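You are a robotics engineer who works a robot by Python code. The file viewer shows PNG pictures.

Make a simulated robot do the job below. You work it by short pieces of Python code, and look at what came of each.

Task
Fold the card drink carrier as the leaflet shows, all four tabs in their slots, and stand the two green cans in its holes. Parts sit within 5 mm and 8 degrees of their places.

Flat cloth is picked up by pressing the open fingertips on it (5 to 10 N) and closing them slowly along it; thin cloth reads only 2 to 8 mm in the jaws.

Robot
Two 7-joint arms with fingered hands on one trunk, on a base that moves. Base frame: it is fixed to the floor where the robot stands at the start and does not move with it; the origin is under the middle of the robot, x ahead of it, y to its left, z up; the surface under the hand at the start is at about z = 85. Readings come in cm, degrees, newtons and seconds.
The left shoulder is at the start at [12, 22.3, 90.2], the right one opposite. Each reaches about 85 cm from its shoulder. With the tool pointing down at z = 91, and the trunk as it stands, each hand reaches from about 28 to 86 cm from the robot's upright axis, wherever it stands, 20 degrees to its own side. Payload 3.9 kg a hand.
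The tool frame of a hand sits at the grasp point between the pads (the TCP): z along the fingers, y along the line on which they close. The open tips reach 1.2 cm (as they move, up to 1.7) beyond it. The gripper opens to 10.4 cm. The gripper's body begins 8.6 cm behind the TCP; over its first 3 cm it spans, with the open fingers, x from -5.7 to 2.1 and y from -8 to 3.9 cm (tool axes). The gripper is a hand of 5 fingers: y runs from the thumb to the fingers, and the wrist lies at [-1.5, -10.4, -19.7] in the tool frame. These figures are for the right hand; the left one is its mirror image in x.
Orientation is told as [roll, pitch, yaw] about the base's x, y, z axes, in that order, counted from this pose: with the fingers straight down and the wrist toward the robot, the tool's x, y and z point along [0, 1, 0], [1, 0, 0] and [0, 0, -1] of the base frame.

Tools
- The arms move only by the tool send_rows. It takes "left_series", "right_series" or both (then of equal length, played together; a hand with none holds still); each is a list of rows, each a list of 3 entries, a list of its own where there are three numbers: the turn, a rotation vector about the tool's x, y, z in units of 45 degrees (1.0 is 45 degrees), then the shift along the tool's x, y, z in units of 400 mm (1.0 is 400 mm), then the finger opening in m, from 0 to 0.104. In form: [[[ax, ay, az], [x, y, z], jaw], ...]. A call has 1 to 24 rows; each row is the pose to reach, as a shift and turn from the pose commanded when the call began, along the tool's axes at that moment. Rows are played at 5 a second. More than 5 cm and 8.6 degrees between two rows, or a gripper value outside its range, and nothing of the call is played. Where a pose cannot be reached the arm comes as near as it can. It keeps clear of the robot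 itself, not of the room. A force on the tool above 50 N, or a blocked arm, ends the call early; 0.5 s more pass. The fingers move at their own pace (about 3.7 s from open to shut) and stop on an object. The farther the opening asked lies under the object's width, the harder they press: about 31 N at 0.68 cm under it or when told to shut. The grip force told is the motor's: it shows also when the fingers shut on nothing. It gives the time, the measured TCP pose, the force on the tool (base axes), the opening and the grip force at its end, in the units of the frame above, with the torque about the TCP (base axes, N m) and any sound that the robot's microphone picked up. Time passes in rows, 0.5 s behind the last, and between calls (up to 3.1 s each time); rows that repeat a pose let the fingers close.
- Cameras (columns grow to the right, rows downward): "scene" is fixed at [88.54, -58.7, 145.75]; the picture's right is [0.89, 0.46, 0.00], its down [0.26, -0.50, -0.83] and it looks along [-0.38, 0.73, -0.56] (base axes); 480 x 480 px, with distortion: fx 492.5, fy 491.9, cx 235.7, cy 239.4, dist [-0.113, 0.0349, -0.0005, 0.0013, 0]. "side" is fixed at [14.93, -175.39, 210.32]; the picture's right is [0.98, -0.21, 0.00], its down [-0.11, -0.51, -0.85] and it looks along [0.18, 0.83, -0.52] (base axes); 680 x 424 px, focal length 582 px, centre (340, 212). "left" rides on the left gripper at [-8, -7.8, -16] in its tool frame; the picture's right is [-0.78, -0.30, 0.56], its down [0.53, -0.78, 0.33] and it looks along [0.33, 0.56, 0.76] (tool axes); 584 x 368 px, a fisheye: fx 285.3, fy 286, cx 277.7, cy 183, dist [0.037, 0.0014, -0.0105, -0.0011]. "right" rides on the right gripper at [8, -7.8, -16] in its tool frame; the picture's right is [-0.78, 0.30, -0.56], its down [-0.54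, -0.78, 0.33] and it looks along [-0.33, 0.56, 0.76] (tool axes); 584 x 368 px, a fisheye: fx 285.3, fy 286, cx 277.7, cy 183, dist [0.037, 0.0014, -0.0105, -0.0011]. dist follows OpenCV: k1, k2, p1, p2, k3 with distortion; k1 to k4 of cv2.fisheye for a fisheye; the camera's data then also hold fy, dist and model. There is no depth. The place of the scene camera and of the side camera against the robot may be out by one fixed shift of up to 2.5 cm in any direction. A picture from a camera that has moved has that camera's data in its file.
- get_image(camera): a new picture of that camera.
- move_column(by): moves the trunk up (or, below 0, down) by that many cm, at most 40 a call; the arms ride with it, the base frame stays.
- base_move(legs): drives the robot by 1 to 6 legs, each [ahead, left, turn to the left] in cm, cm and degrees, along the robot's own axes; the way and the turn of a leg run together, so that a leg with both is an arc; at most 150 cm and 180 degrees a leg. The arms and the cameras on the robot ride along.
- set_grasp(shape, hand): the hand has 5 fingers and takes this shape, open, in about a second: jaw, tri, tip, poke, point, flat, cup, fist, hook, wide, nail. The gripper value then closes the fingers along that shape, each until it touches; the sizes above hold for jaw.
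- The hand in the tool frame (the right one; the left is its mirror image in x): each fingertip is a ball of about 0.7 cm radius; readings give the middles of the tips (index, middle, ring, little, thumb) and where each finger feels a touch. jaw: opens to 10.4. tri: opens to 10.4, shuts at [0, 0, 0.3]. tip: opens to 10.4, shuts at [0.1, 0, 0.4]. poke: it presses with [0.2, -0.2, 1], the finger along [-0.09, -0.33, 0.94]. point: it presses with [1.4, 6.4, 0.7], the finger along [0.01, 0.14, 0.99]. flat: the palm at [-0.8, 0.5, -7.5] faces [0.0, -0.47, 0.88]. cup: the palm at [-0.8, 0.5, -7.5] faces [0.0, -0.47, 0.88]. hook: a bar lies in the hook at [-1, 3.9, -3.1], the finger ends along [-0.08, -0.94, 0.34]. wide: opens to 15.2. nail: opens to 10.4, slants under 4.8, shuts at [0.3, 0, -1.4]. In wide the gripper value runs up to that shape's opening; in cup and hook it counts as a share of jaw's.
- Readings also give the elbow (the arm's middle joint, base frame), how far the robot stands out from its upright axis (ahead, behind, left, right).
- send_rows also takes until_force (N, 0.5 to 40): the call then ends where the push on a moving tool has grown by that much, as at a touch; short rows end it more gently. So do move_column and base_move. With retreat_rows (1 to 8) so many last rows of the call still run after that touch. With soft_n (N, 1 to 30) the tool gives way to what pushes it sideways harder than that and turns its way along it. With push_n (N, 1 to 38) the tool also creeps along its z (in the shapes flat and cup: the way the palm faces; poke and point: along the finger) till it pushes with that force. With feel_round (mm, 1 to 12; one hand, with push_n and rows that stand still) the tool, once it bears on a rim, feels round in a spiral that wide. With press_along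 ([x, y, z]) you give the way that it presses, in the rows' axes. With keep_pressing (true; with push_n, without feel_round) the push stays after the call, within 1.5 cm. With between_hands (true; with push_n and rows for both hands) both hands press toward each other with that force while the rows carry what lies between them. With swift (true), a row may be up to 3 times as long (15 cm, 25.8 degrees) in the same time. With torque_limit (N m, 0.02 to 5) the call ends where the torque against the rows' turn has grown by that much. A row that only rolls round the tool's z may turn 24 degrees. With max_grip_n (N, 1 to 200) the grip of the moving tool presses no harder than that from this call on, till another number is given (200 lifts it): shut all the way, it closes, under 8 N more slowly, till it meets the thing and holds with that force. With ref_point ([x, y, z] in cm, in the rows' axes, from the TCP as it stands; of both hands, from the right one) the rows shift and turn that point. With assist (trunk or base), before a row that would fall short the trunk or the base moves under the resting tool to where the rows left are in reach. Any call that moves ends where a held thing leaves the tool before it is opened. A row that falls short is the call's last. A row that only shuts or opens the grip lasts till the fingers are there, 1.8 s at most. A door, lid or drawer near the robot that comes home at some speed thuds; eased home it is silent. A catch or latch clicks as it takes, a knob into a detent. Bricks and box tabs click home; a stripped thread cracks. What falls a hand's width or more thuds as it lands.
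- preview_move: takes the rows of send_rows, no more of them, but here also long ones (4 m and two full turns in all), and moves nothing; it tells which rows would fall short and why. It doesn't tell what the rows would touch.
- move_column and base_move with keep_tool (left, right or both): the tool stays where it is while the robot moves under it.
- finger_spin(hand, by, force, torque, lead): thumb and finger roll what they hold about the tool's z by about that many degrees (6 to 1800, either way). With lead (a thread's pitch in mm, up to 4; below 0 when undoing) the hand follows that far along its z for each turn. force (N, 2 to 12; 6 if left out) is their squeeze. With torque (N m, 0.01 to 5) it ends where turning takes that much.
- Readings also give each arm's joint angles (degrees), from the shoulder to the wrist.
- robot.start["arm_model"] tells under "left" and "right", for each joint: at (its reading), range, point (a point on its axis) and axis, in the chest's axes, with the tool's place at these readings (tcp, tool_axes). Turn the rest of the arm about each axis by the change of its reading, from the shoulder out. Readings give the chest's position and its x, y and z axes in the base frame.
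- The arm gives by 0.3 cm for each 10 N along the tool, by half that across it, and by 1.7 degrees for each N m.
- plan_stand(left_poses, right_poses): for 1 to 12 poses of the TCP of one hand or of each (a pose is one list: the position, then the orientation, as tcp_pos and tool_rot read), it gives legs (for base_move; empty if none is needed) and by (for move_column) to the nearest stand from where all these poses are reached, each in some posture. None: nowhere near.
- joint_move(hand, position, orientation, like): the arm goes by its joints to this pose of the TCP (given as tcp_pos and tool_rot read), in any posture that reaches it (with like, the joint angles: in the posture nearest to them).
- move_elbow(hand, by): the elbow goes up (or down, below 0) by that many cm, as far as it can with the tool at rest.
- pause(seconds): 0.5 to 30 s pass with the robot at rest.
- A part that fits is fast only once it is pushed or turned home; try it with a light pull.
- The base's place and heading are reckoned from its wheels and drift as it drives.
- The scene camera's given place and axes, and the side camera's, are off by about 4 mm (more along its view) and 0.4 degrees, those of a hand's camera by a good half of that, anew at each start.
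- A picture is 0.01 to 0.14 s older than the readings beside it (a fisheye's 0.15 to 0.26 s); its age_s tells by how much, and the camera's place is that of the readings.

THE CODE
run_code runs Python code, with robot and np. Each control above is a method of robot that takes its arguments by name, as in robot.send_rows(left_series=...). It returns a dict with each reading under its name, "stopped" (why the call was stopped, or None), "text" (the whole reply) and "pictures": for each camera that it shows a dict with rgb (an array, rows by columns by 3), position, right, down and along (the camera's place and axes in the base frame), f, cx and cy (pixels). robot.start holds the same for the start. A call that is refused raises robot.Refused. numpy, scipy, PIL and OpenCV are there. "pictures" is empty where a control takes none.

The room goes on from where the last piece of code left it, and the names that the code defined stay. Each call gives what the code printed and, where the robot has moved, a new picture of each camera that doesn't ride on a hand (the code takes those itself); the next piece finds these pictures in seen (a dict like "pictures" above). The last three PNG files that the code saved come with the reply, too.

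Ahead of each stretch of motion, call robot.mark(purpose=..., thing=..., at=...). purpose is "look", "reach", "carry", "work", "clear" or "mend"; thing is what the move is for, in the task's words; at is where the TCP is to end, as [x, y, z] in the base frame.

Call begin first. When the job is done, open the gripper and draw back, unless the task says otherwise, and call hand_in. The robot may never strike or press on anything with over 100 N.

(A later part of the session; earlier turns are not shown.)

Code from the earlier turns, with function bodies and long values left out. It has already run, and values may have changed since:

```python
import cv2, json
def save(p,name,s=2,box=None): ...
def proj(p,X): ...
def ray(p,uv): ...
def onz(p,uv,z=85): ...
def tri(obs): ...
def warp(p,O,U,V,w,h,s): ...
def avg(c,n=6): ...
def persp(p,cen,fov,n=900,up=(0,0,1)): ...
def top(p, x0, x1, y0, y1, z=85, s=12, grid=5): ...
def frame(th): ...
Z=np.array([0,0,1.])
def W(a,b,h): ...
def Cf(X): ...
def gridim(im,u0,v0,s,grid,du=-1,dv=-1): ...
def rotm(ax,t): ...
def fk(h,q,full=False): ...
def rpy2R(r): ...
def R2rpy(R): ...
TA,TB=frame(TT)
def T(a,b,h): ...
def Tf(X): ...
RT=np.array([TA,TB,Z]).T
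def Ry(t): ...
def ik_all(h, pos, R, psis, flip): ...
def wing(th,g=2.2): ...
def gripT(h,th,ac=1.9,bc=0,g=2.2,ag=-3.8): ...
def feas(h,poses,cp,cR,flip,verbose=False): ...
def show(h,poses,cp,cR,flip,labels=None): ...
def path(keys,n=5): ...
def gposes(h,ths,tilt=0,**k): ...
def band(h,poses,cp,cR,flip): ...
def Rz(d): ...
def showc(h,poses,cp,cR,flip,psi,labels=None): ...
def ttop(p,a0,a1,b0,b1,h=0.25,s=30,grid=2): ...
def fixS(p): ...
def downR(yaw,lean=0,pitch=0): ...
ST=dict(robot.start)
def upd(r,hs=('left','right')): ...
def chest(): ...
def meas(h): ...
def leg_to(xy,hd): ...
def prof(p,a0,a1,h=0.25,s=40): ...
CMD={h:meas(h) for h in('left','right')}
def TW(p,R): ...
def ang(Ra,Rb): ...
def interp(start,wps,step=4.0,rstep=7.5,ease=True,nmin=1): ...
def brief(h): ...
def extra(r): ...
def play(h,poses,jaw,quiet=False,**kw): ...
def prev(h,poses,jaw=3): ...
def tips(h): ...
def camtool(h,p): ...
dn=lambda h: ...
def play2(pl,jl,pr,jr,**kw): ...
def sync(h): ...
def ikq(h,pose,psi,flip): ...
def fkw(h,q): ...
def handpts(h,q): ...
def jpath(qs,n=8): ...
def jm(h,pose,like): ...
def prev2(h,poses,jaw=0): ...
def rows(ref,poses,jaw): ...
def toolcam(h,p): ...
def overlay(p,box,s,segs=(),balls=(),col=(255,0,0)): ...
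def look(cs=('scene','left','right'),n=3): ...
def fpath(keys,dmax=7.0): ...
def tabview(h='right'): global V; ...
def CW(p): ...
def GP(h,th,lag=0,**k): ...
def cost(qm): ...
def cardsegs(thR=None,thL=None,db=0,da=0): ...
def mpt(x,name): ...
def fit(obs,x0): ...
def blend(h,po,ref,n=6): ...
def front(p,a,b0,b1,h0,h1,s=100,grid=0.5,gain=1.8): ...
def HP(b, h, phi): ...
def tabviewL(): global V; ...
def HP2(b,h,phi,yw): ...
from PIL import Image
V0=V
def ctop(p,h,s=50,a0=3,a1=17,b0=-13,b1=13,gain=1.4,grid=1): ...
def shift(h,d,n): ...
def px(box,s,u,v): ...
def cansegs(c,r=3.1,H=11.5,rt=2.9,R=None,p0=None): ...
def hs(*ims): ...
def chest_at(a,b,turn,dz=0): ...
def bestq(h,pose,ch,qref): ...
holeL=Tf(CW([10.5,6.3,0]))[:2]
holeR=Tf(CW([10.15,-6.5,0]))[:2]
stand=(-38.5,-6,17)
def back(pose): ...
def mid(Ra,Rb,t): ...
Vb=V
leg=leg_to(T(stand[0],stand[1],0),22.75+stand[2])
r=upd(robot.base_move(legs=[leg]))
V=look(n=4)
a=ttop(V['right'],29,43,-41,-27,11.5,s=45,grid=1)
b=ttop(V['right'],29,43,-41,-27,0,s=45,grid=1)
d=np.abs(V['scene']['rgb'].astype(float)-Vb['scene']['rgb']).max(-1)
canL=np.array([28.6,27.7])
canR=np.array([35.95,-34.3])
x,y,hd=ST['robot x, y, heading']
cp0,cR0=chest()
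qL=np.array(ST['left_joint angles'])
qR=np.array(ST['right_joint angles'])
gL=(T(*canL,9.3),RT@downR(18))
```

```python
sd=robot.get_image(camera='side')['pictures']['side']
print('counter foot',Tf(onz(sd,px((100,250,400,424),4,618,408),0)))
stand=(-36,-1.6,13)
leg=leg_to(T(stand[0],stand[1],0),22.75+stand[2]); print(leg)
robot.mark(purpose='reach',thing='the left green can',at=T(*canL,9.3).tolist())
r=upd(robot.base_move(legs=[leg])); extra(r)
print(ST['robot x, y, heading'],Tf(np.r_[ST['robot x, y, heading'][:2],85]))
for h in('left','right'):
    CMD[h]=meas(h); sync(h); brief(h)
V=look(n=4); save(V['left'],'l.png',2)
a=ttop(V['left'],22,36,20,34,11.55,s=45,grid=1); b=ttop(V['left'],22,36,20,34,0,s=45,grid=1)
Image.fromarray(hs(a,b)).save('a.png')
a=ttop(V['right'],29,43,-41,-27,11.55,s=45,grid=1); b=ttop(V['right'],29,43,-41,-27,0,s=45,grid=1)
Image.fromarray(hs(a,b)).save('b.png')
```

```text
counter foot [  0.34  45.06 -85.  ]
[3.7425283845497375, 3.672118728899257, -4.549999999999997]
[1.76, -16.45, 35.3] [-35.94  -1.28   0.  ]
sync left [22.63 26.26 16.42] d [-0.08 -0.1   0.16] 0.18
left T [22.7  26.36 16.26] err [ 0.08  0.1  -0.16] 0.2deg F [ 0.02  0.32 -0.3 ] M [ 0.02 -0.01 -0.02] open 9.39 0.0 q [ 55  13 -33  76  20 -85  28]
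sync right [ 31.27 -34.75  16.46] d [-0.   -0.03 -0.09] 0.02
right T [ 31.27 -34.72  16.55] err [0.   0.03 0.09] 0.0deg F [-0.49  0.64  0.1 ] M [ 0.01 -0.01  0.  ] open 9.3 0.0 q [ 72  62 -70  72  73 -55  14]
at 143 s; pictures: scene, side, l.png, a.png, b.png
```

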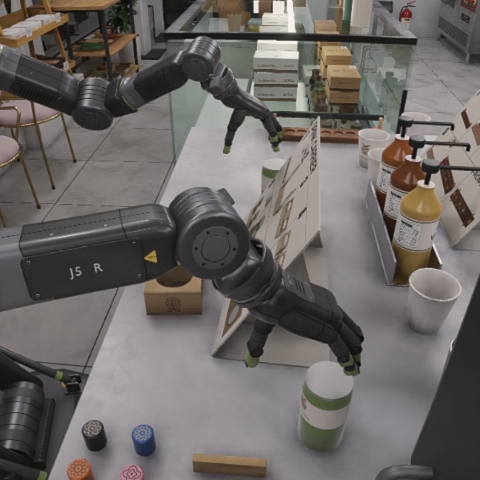

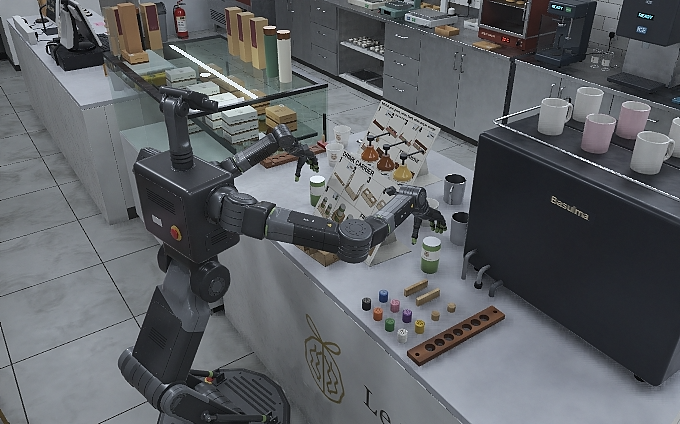

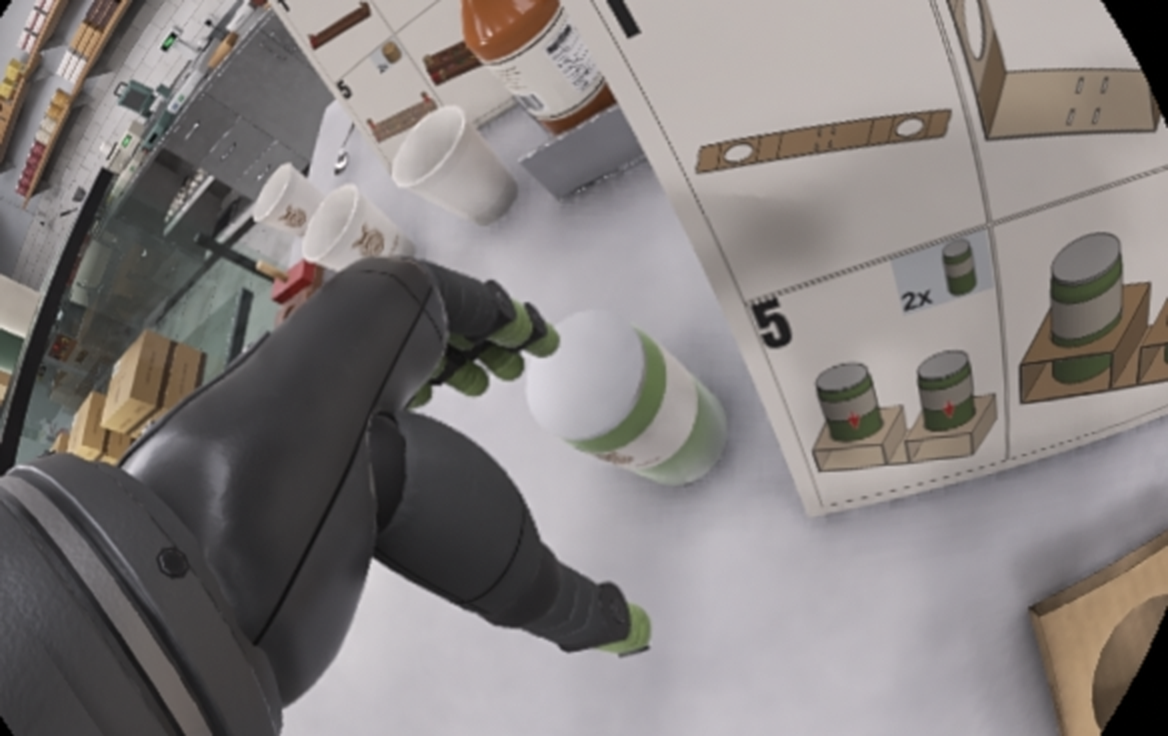

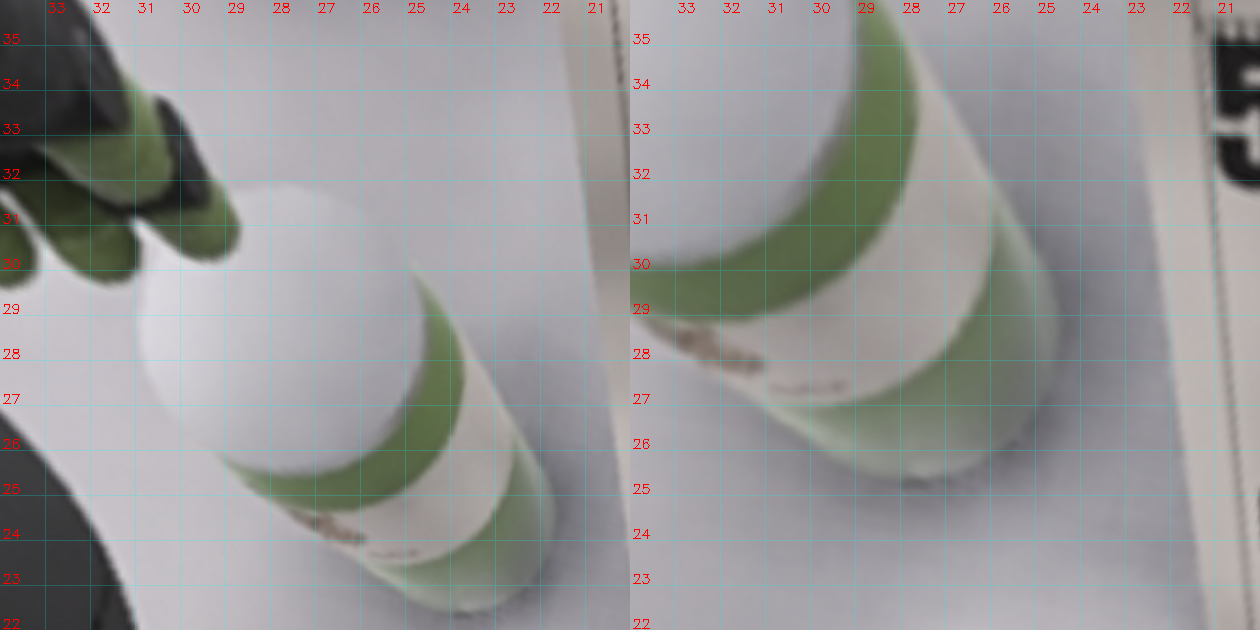

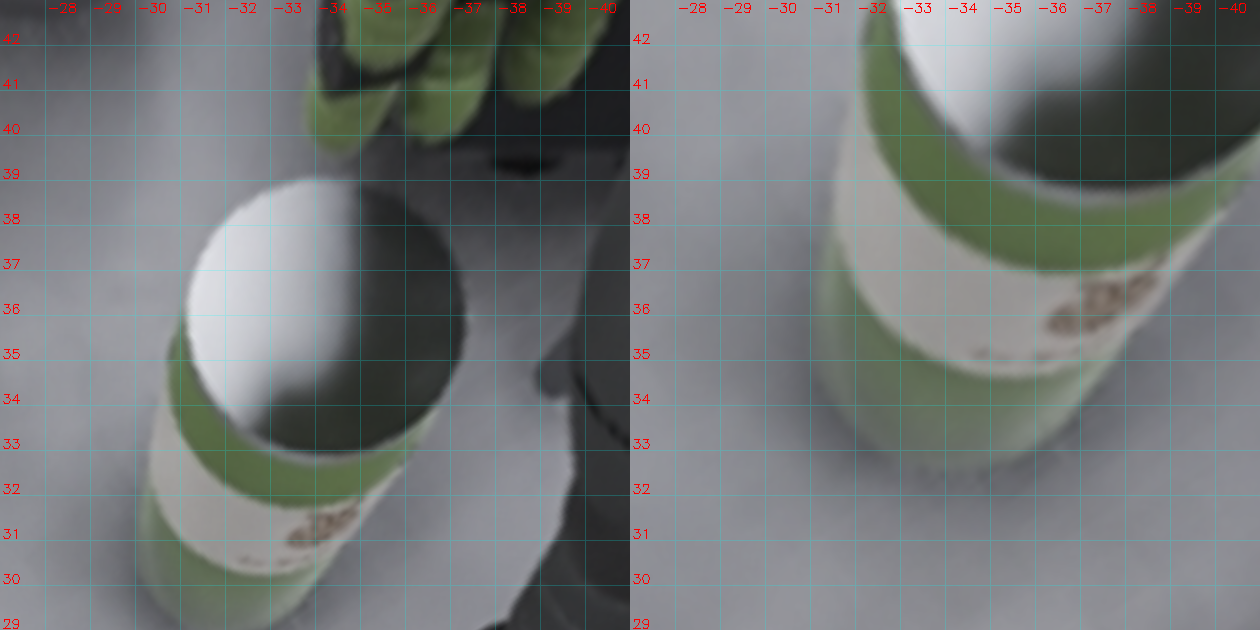

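```python
canL=np.array([28.65,27.7]);canR=np.array([35.95,-34.25])
RgL=RT@downR(15);RgR=RT@downR(12)
HG=9.4
gL=(T(*canL,HG)-0.25*RgL[:,0],RgL); gR=(T(*canR,HG)+0.25*RgR[:,0],RgR)
n=10
L=interp(CMD['left'],[(gL[0]+4.6*Z-0.3*TA,RgL),gL],nmin=n); Rr=interp(CMD['right'],[(gR[0]+4.6*Z-0.3*TA,RgR),gR],nmin=n)
for a,b in zip(L,Rr): print(Tf(a[0]),Tf(b[0]))
if prev('left',L,9.3) and prev('right',Rr,9.3):
    robot.mark(purpose='reach',thing='the two green cans',at=gL[0].tolist())
    j=[9.4]*(n-2)+[8.9,8.3]
    r=play2(L,j,Rr,j)
    V=look(n=4); save(V['left'],'l.png',2); save(V['right'],'r.png',2)
    a=ttop(V['left'],21,37,20,34,11.55,s=45,grid=1); b=ttop(V['right'],28,44,-41,-27,11.55,s=45,grid=1)
    Image.fromarray(hs(a,b)).save('a.png')
```

```text
[23.59 26.47 16.37] [ 32.05 -34.61  16.29]
[24.84 26.73 16.18] [ 33.06 -34.43  15.99]
[26.18 27.02 15.79] [ 34.13 -34.24  15.52]
[27.37 27.27 15.21] [ 35.05 -34.08  14.89]
[28.18 27.43 14.5 ] [ 35.56 -34.01  14.14]
[28.47 27.46 13.7 ] [ 35.71 -34.01  13.26]
[28.59 27.46 12.63] [ 35.8  -34.01  12.22]
[28.67 27.46 11.41] [ 35.86 -34.01  11.14]
[28.71 27.46 10.27] [ 35.89 -34.01  10.15]
[28.71 27.46  9.4 ] [ 35.9  -34.01   9.4 ]
every row is in reach
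every row is in reach
  > left joints allow a turn about the tool's z of: [40.0, -40.0]
  > right joints allow a turn about the tool's z of: [80.0, -20.0]
left T [28.7  27.43  9.38] err [-0.01 -0.03 -0.02] 0.4deg F [1.02 0.11 0.4 ] M [0.01 0.04 0.01] open 8.02 0.1 q [ 60   6 -34  48  17 -66  24]
right T [ 36.09 -34.19   9.38] err [ 0.19 -0.18 -0.02] 0.2deg F [-0.79 -0.32  0.8 ] M [ 0.   -0.02 -0.03] open 8.63 0.0 q [ 68  49 -68  50  76 -47  -1]
at 146 s; pictures: scene, side, l.png, r.png, a.png
```

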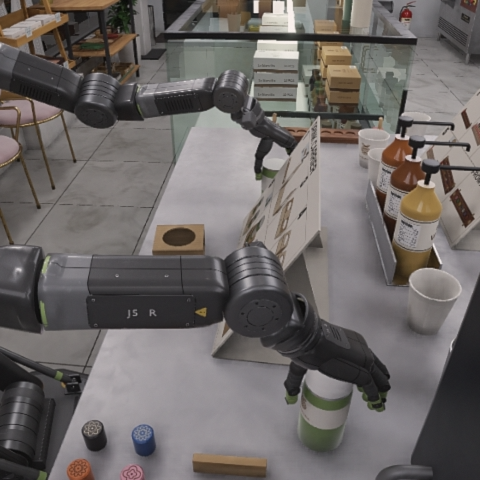

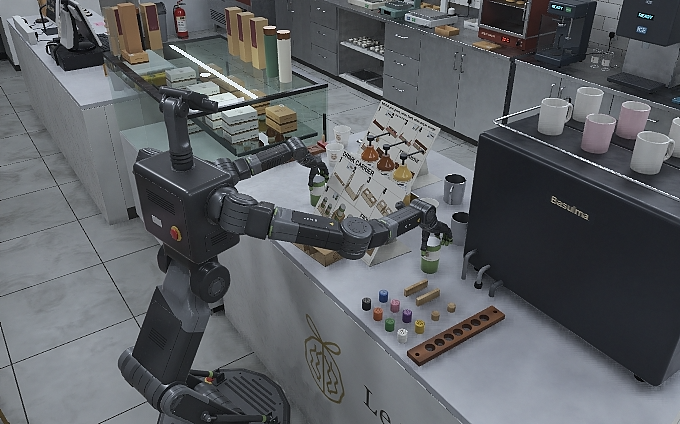

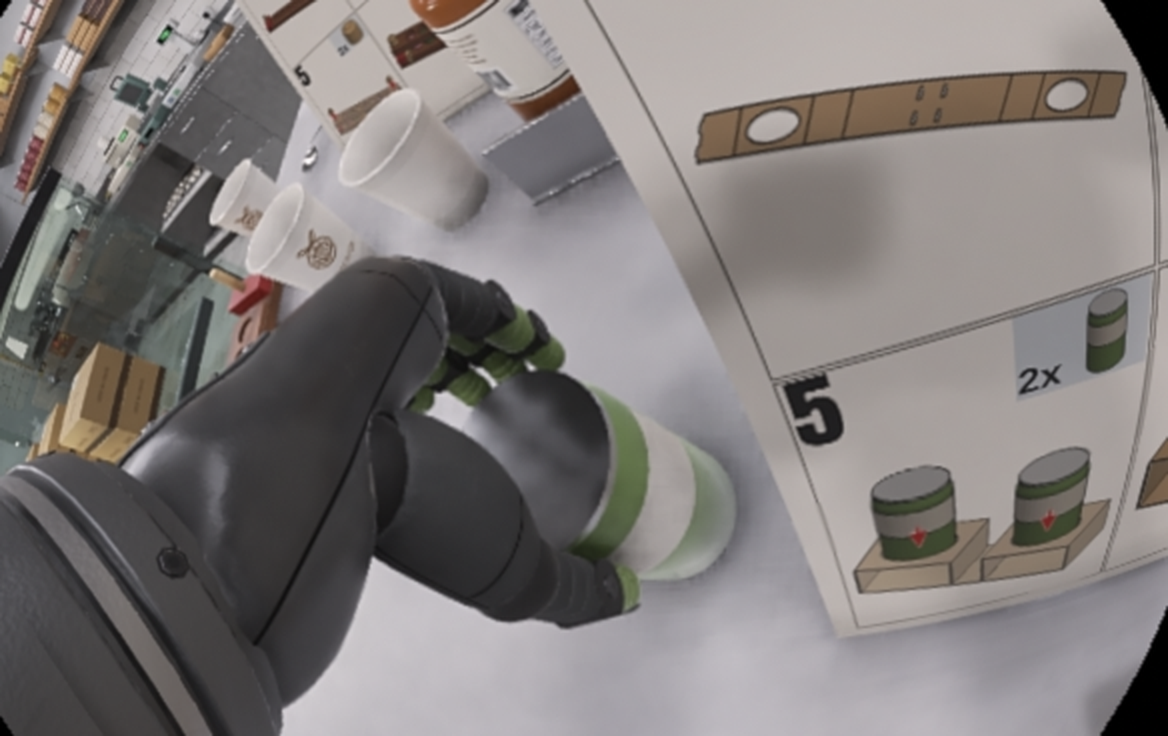

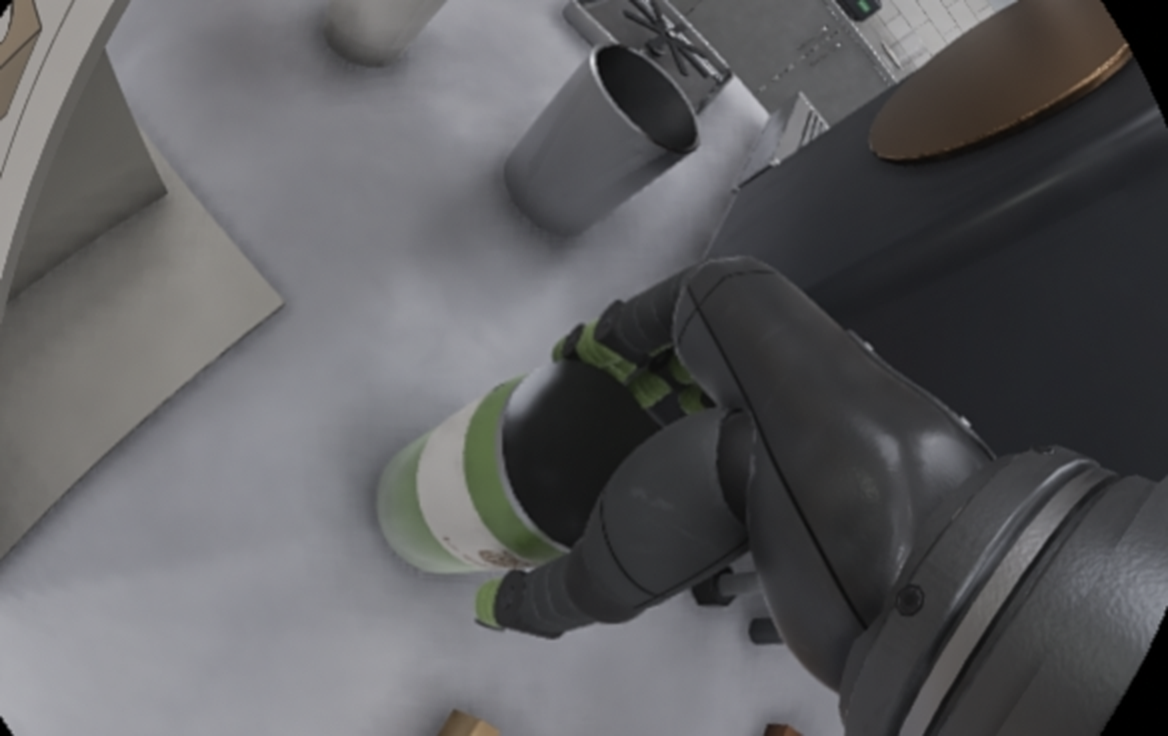

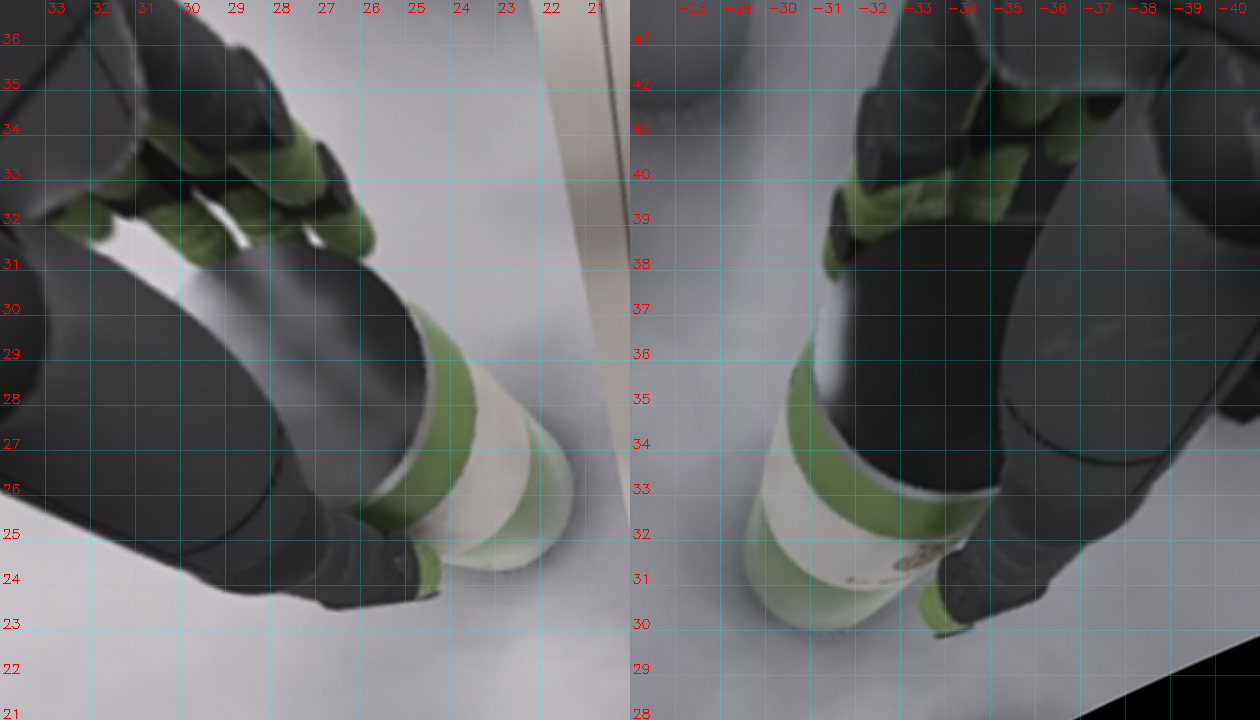

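```python
Vpre=V
r=play2([CMD['left']],5.4,[CMD['right']],5.4,max_grip_n=22)
print(ST['left_fingertips'],ST['right_fingertips'])
V=look(n=4); save(V['left'],'l.png',4,(190,130,400,330)); save(V['right'],'r.png',4,(170,130,380,330))
a=ttop(V['left'],21,37,20,34,11.55,s=45,grid=1); b=ttop(V['right'],28,44,-41,-27,11.55,s=45,grid=1)
Image.fromarray(hs(a,b)).save('a.png')
```

```text
> left_mean force: [-0.38, -0.5, 0.07]
  > left_touch: [[-0.52, 3.17, 0.36], [1.12, 3.32, 0.27], -, -, [0.01, -3.02, 0.22]]
  > right_mean force: [-0.05, -0.32, -0.08]
  > right_touch: [[0.62, 3.34, 0.44], [-0.88, 3.04, 0.37], -, -, [0.05, -3.01, 0.25]]
  > left joints allow a turn about the tool's z of: [40.0, -40.0]
  > right joints allow a turn about the tool's z of: [80.0, -20.0]
left T [28.7  27.42  9.36] err [-0.01 -0.04 -0.04] 0.5deg F [-0.03  0.45 -0.4 ] M [ 0.05 -0.06  0.03] open 5.56 10.8 q [ 60   6 -34  48  17 -66  24]
right T [ 36.12 -34.16   9.39] err [ 0.23 -0.16 -0.01] 0.3deg F [ 1.42 -0.49  0.9 ] M [-0.01 -0.08 -0.03] open 5.61 11.5 q [ 68  50 -68  50  76 -47   0]
[[-0.61, 3.73, 0.45], [1.14, 3.68, 0.39], [2.64, 3.08, 0.02], [4.1, 3.23, -1.34], [-0.03, -3.56, 0.39]] [[0.56, 3.74, 0.43], [-1.11, 3.49, 0.36], [-2.71, 3.07, -0.04], [-4.31, 3.32, -1.17], [0.01, -3.53, 0.37]]
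at 148 s; pictures: scene, side, l.png, r.png, a.png
```

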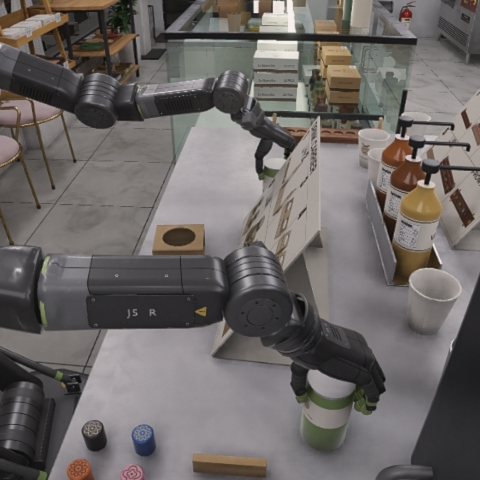

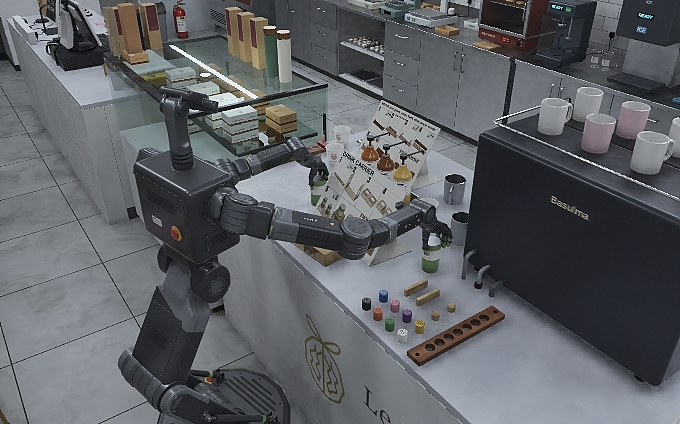

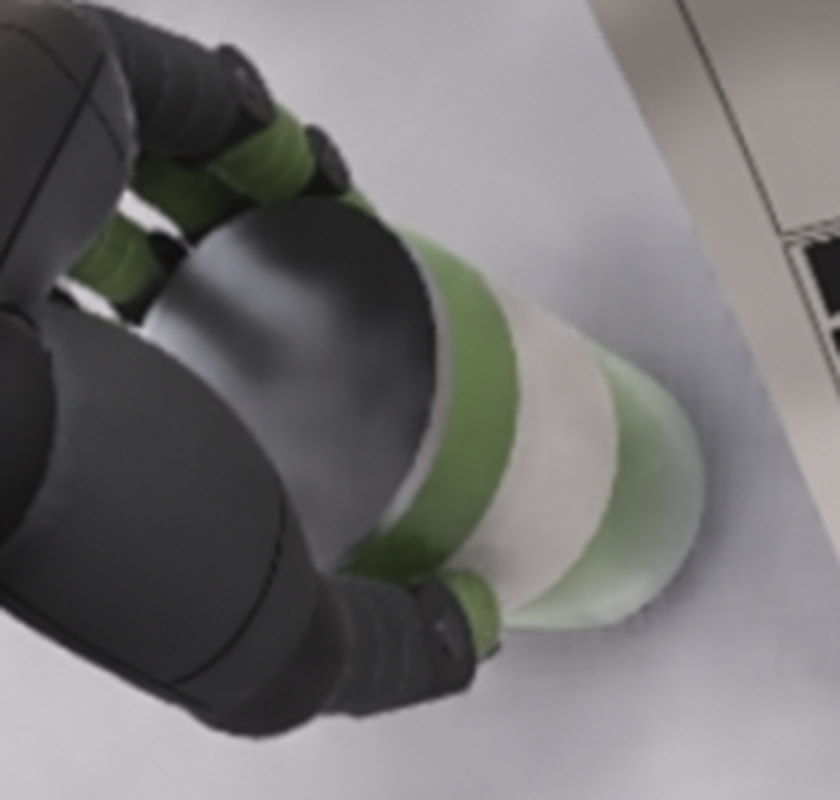

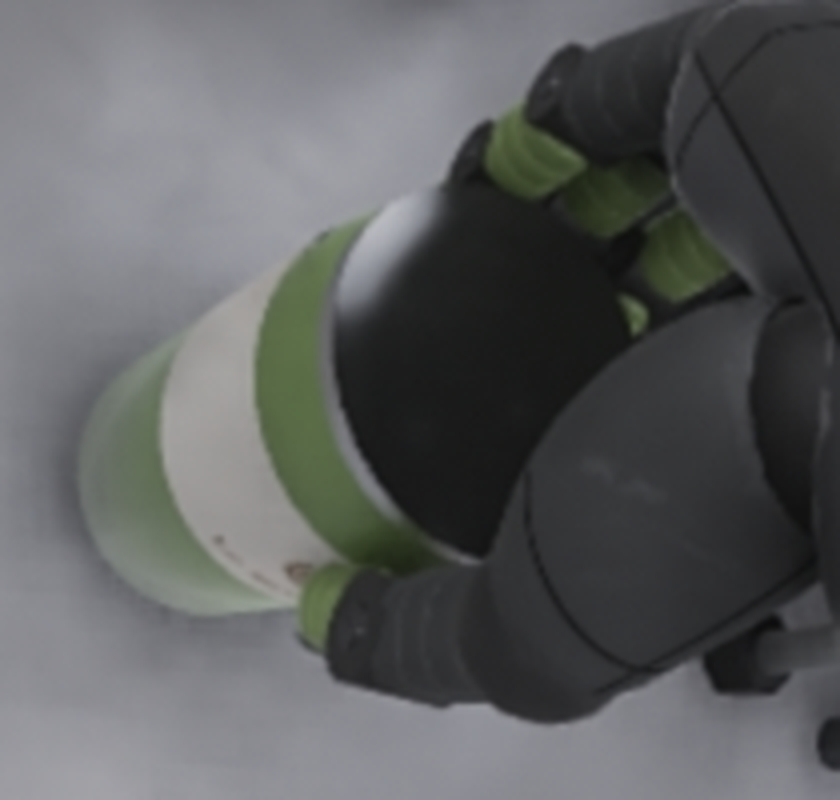

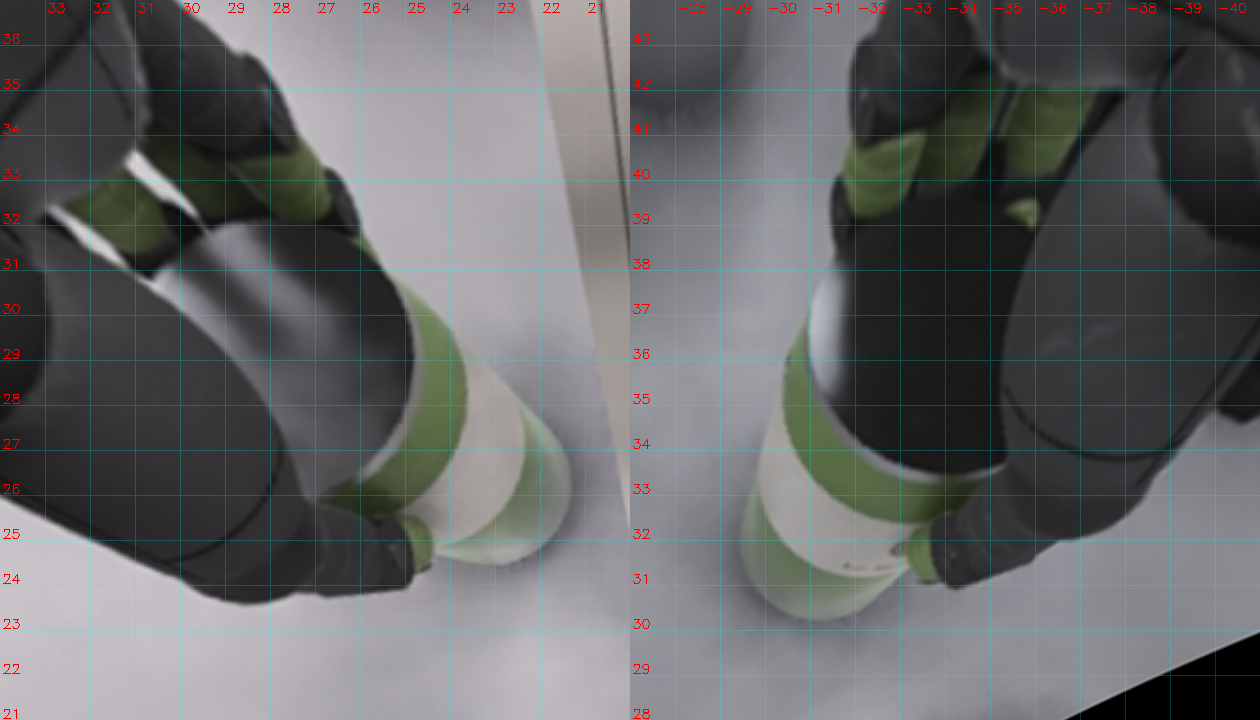

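```python
Vg=V
holeL=Tf(CW([9.8,6.1,0]))[:2];holeR=Tf(CW([9.45,-6.65,0]))[:2];print(holeL,holeR)
RhL=RT@downR(-4);RhR=RT@downR(22)
hovL=(T(*holeL,HG+5.3+1.0)-0.35*RhL[:,0]-0.2*RhL[:,1],RhL)
waitR=(T(12,-19.5,16.6),RhR)
n=17
L=[(gL[0]+0.05*Z,RgL),(gL[0]+0.4*Z,RgL)]; Rr=[(gR[0]+0.05*Z,RgR),(gR[0]+0.4*Z,RgR)]
L+=interp(L[-1],[(T(28,27.6,12.3),RgL),(T(19,26,16.4),mid(RgL,RhL,0.3)),(T(11.5,15,17),mid(RgL,RhL,0.75)),hovL],nmin=n)
Rr+=interp(Rr[-1],[(T(35.3,-33.9,12.8),RgR),(T(29,-33.3,16.2),mid(RgR,RhR,0.2)),(T(18,-29,16.8),mid(RgR,RhR,0.65)),waitR],nmin=n)
for a,b in zip(L,Rr): print(Tf(a[0]),Tf(b[0]))
if len(L)==len(Rr) and prev('left',L,5) and prev('right',Rr,5):
    robot.mark(purpose='carry',thing='the two green cans',at=T(*holeL,HG+0.3).tolist())
    r=play2(L,5.0,Rr,5.0)
    V=look(n=5); save(V['left'],'l.png',2); save(V['right'],'r.png',2)
```

```text
[9.   6.02] [10.37 -6.66]
[28.71 27.46  9.45] [ 35.9  -34.01   9.45]
[28.71 27.46  9.8 ] [ 35.9  -34.01   9.8 ]
[28.45 27.56 11.12] [ 35.79 -33.98  11.07]
[27.93 27.6  12.41] [ 35.44 -33.92  12.46]
[26.78 27.52 13.51] [ 34.7  -33.84  13.63]
[24.86 27.27 14.61] [ 33.1  -33.71  14.8 ]
[22.41 26.86 15.57] [ 30.88 -33.52  15.77]
[19.97 26.31 16.24] [ 28.64 -33.25  16.24]
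[18.08 25.52 16.51] [ 26.36 -32.75  16.44]
[16.36 23.91 16.69] [ 23.9  -31.98  16.61]
[14.75 21.64 16.84] [ 21.49 -31.01  16.72]
[13.33 19.06 16.94] [ 19.33 -29.88  16.79]
[12.14 16.52 16.99] [ 17.6  -28.68  16.8 ]
[11.21 14.28 16.99] [ 16.14 -27.24  16.8 ]
[10.44 12.19 16.83] [ 14.88 -25.59  16.78]
[ 9.81 10.23 16.56] [ 13.84 -23.87  16.75]
[ 9.33  8.45 16.25] [ 13.02 -22.21  16.71]
[ 9.    6.91 15.95] [ 12.42 -20.72  16.65]
[ 8.78  5.68 15.7 ] [ 12.  -19.5  16.6]
every row is in reach
every row is in reach
  > left_touch: [[-0.54, 3.14, 0.47], [1.16, 3.23, 0.44], [2.36, 2.65, -0.02], -, [-0.02, -3.0, 0.24]]
  > right_touch: [[0.58, 3.27, 0.34], [-0.86, 3.08, 0.47], -, -, [0.0, -3.02, 0.33]]
  > left joints allow a turn about the tool's z of: [210.0, -30.0]
  > right joints allow a turn about the tool's z of: [120.0, -210.0]
left T [ 8.71  5.44 15.64] err [-0.07 -0.25 -0.06] 0.4deg F [ 0.62  0.18 -3.7 ] M [-0.03  0.01  0.  ] open 5.37 16.9 q [ 54  12 -59 108  26 -96  50]
right T [ 12.01 -19.41  16.59] err [ 0.01  0.09 -0.01] 0.1deg F [ 0.18 -0.08 -3.9 ] M [0.   0.   0.03] open 5.37 17.6 q [ 64  73 -70 124  55 -64  47]
at 152 s; pictures: scene, side, l.png, r.png
```

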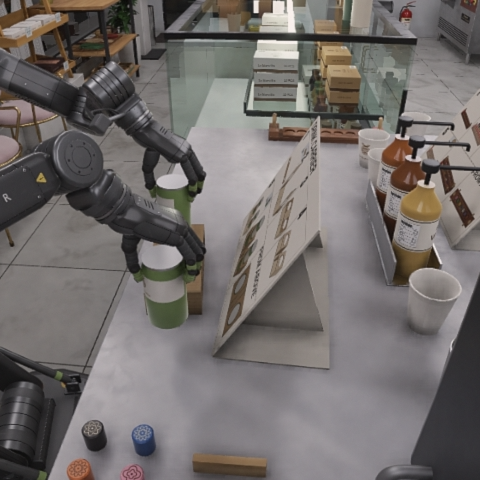

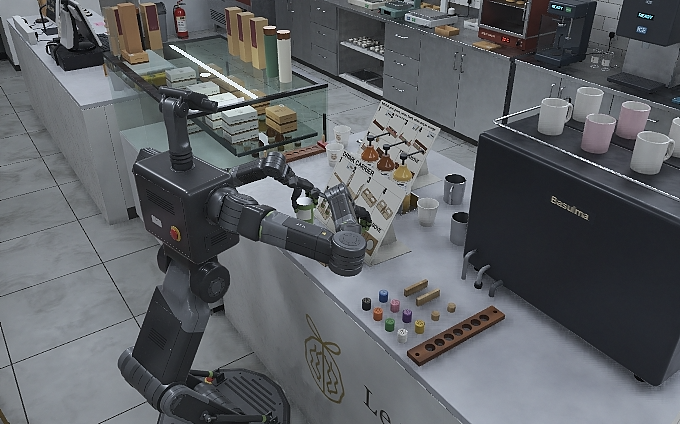

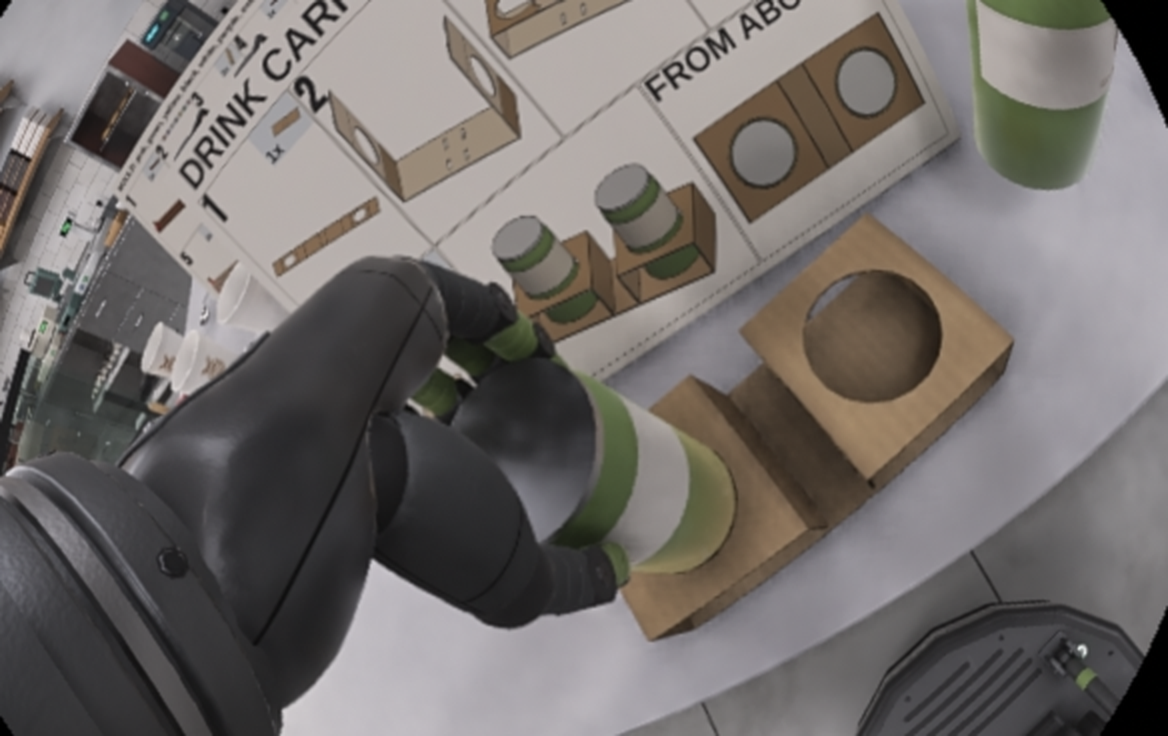

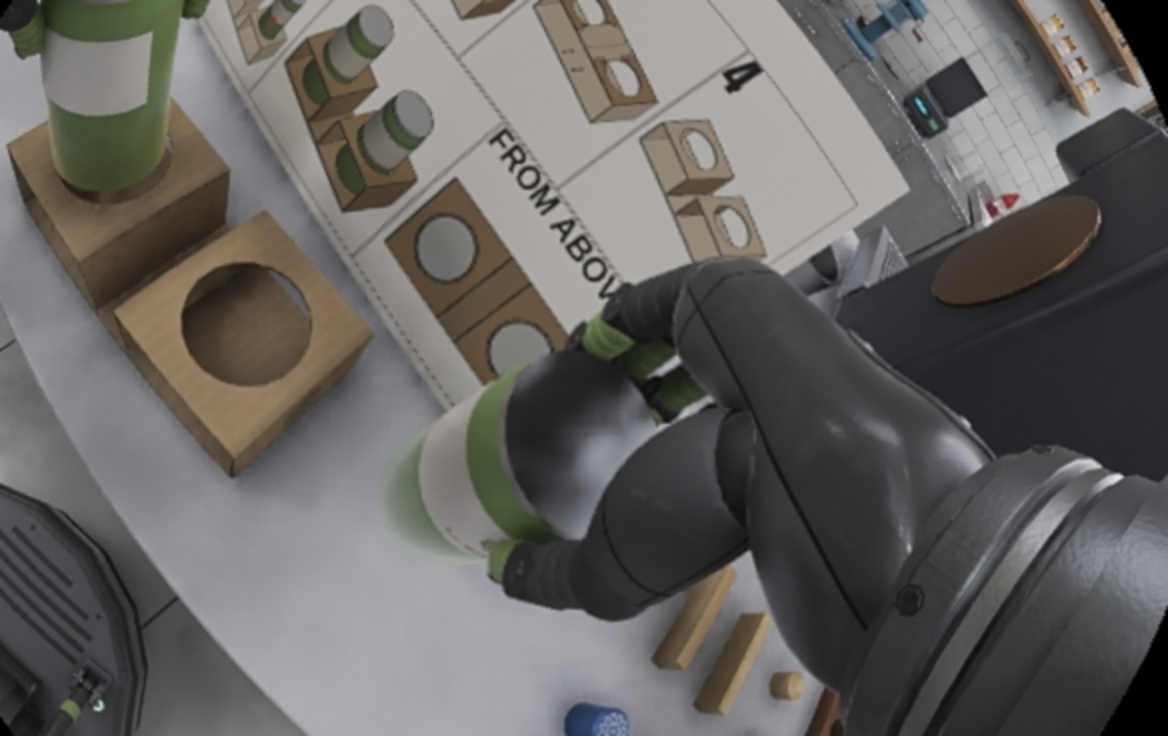

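```python
def circ(im,a1,b1,s,c,r,col=(255,0,0)):
    im=im.copy()
    for t in np.radians(np.arange(0,360,6)):
        cv2.circle(im,(int(round((b1-c[1]-r*np.sin(t))*s)),int(round((a1-c[0]-r*np.cos(t))*s))),1,col,-1)
    return im
def tv(p,c,h,w=6.5,s=50,cs=(),gain=1.5):
    a1=np.round(c[0])+w; b1=np.round(c[1])+w
    im=warp(p,T(a1,b1,h),-TB,-TA,2*w,2*w,s).astype(float); im=np.clip(im*gain,0,255).astype(np.uint8).copy()
    im=gridim(im,b1,a1,s,1)
    for cc,r in cs: im=circ(im,a1,b1,s,cc,r)
    return im
Image.fromarray(hs(tv(V['left'],holeL,5.3,7,cs=[(holeL,3.38)]),tv(V['left'],holeL,6.3,7,cs=[(holeL,3.2)]))).save('a.png')
Image.fromarray(hs(tv(V['right'],holeL,5.3,7,cs=[(holeL,3.38)]),tv(V['right'],holeL,6.3,7,cs=[(holeL,3.2)]))).save('b.png')
Image.fromarray(hs(tv(V['left'],holeR,5.3,7,cs=[(holeR,3.38)]),tv(V['right'],holeR,5.3,7,cs=[(holeR,3.38)]))).save('c.png')
```

```text
at 152 s; pictures: a.png, b.png, c.png
```

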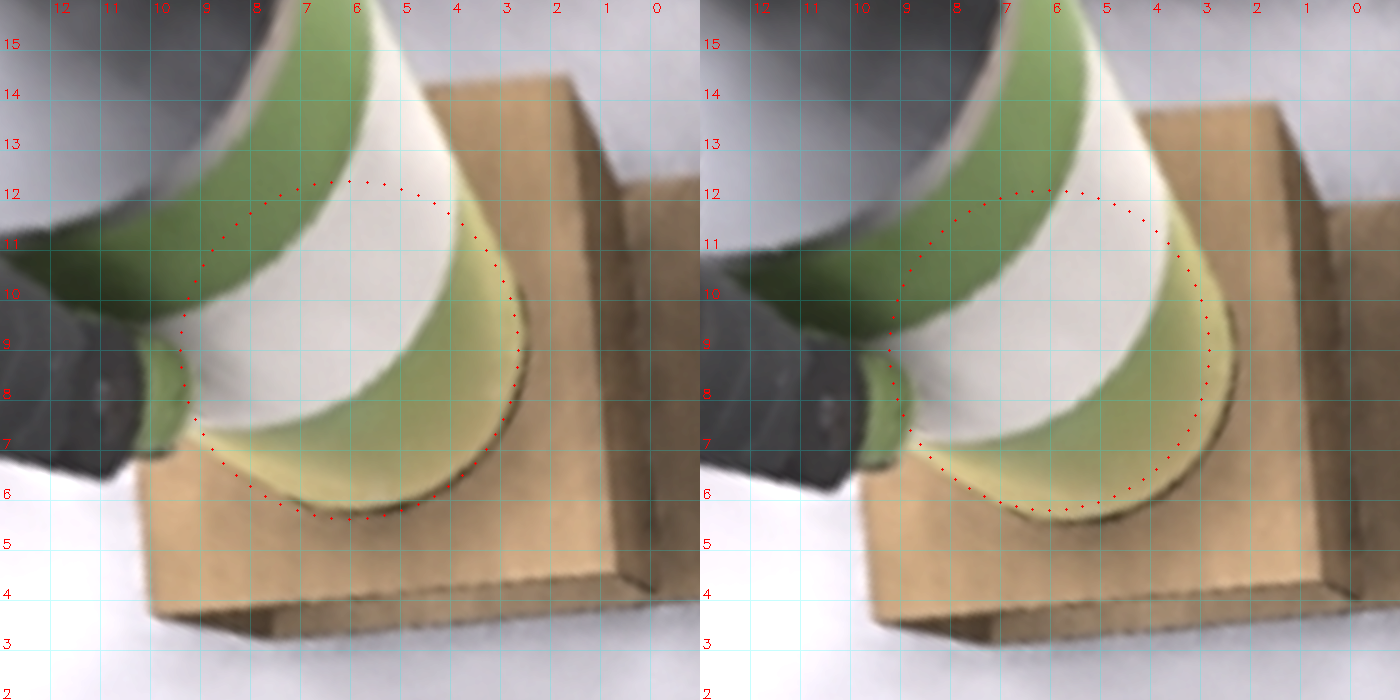

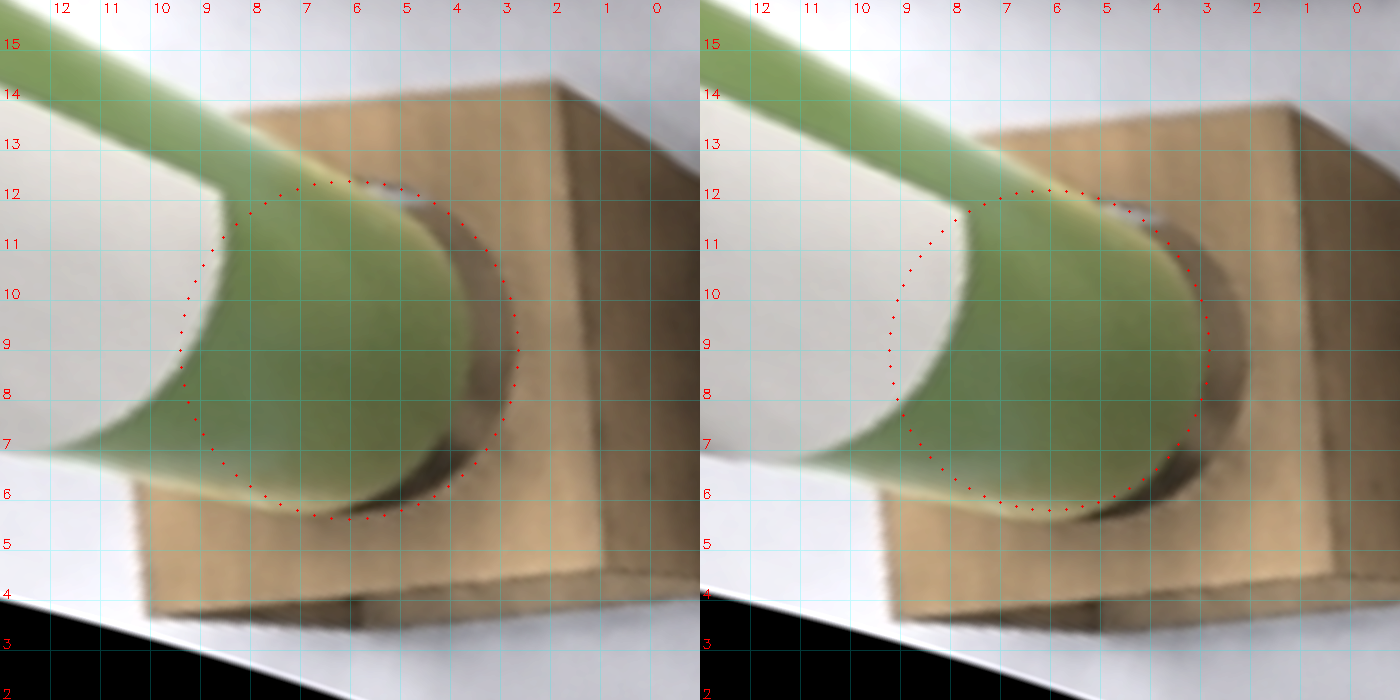

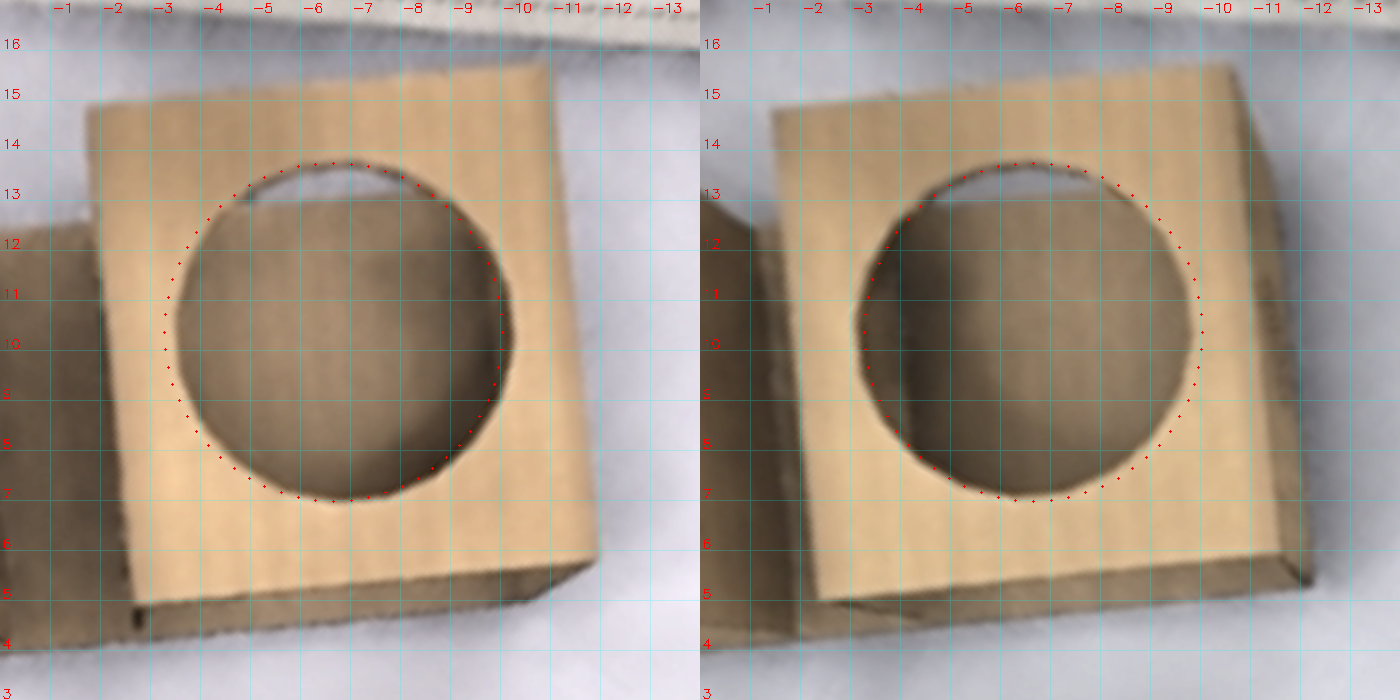

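```python
def tt(h,p,z,w=5,s=65,cs=(),gain=1.5):
    q=toolcam(h,p); q['rgb']=p['rgb']; q['cx']=p['cx']; q['cy']=p['cy']
    im=warp(q,np.array([w,w,z]),np.array([-1.,0,0]),np.array([0,-1.,0]),2*w,2*w,s).astype(float); im=np.clip(im*gain,0,255).astype(np.uint8).copy()
    im=gridim(im,w,w,s,1)
    for cc,r in cs: im=circ(im,w,w,s,cc[::-1],r)
    return im
Image.fromarray(hs(tt('left',Vpre['left'],-2.15,cs=[((0.2,0),3.08)]),tt('left',V['left'],-2.15,cs=[((0.2,0.5),3.08)]))).save('a.png')
Image.fromarray(hs(tt('left',Vpre['left'],9.38,cs=[((0.2,0),3.25)],gain=1.2),tt('left',V['left'],9.38,cs=[((0.2,0.3),3.25)]))).save('b.png')
Image.fromarray(hs(persp(V['left'],(522,55),26,600),persp(V0['right'],(463,122),22,600))).save('c.png')
```

```text
at 152 s; pictures: a.png, b.png, c.png
```

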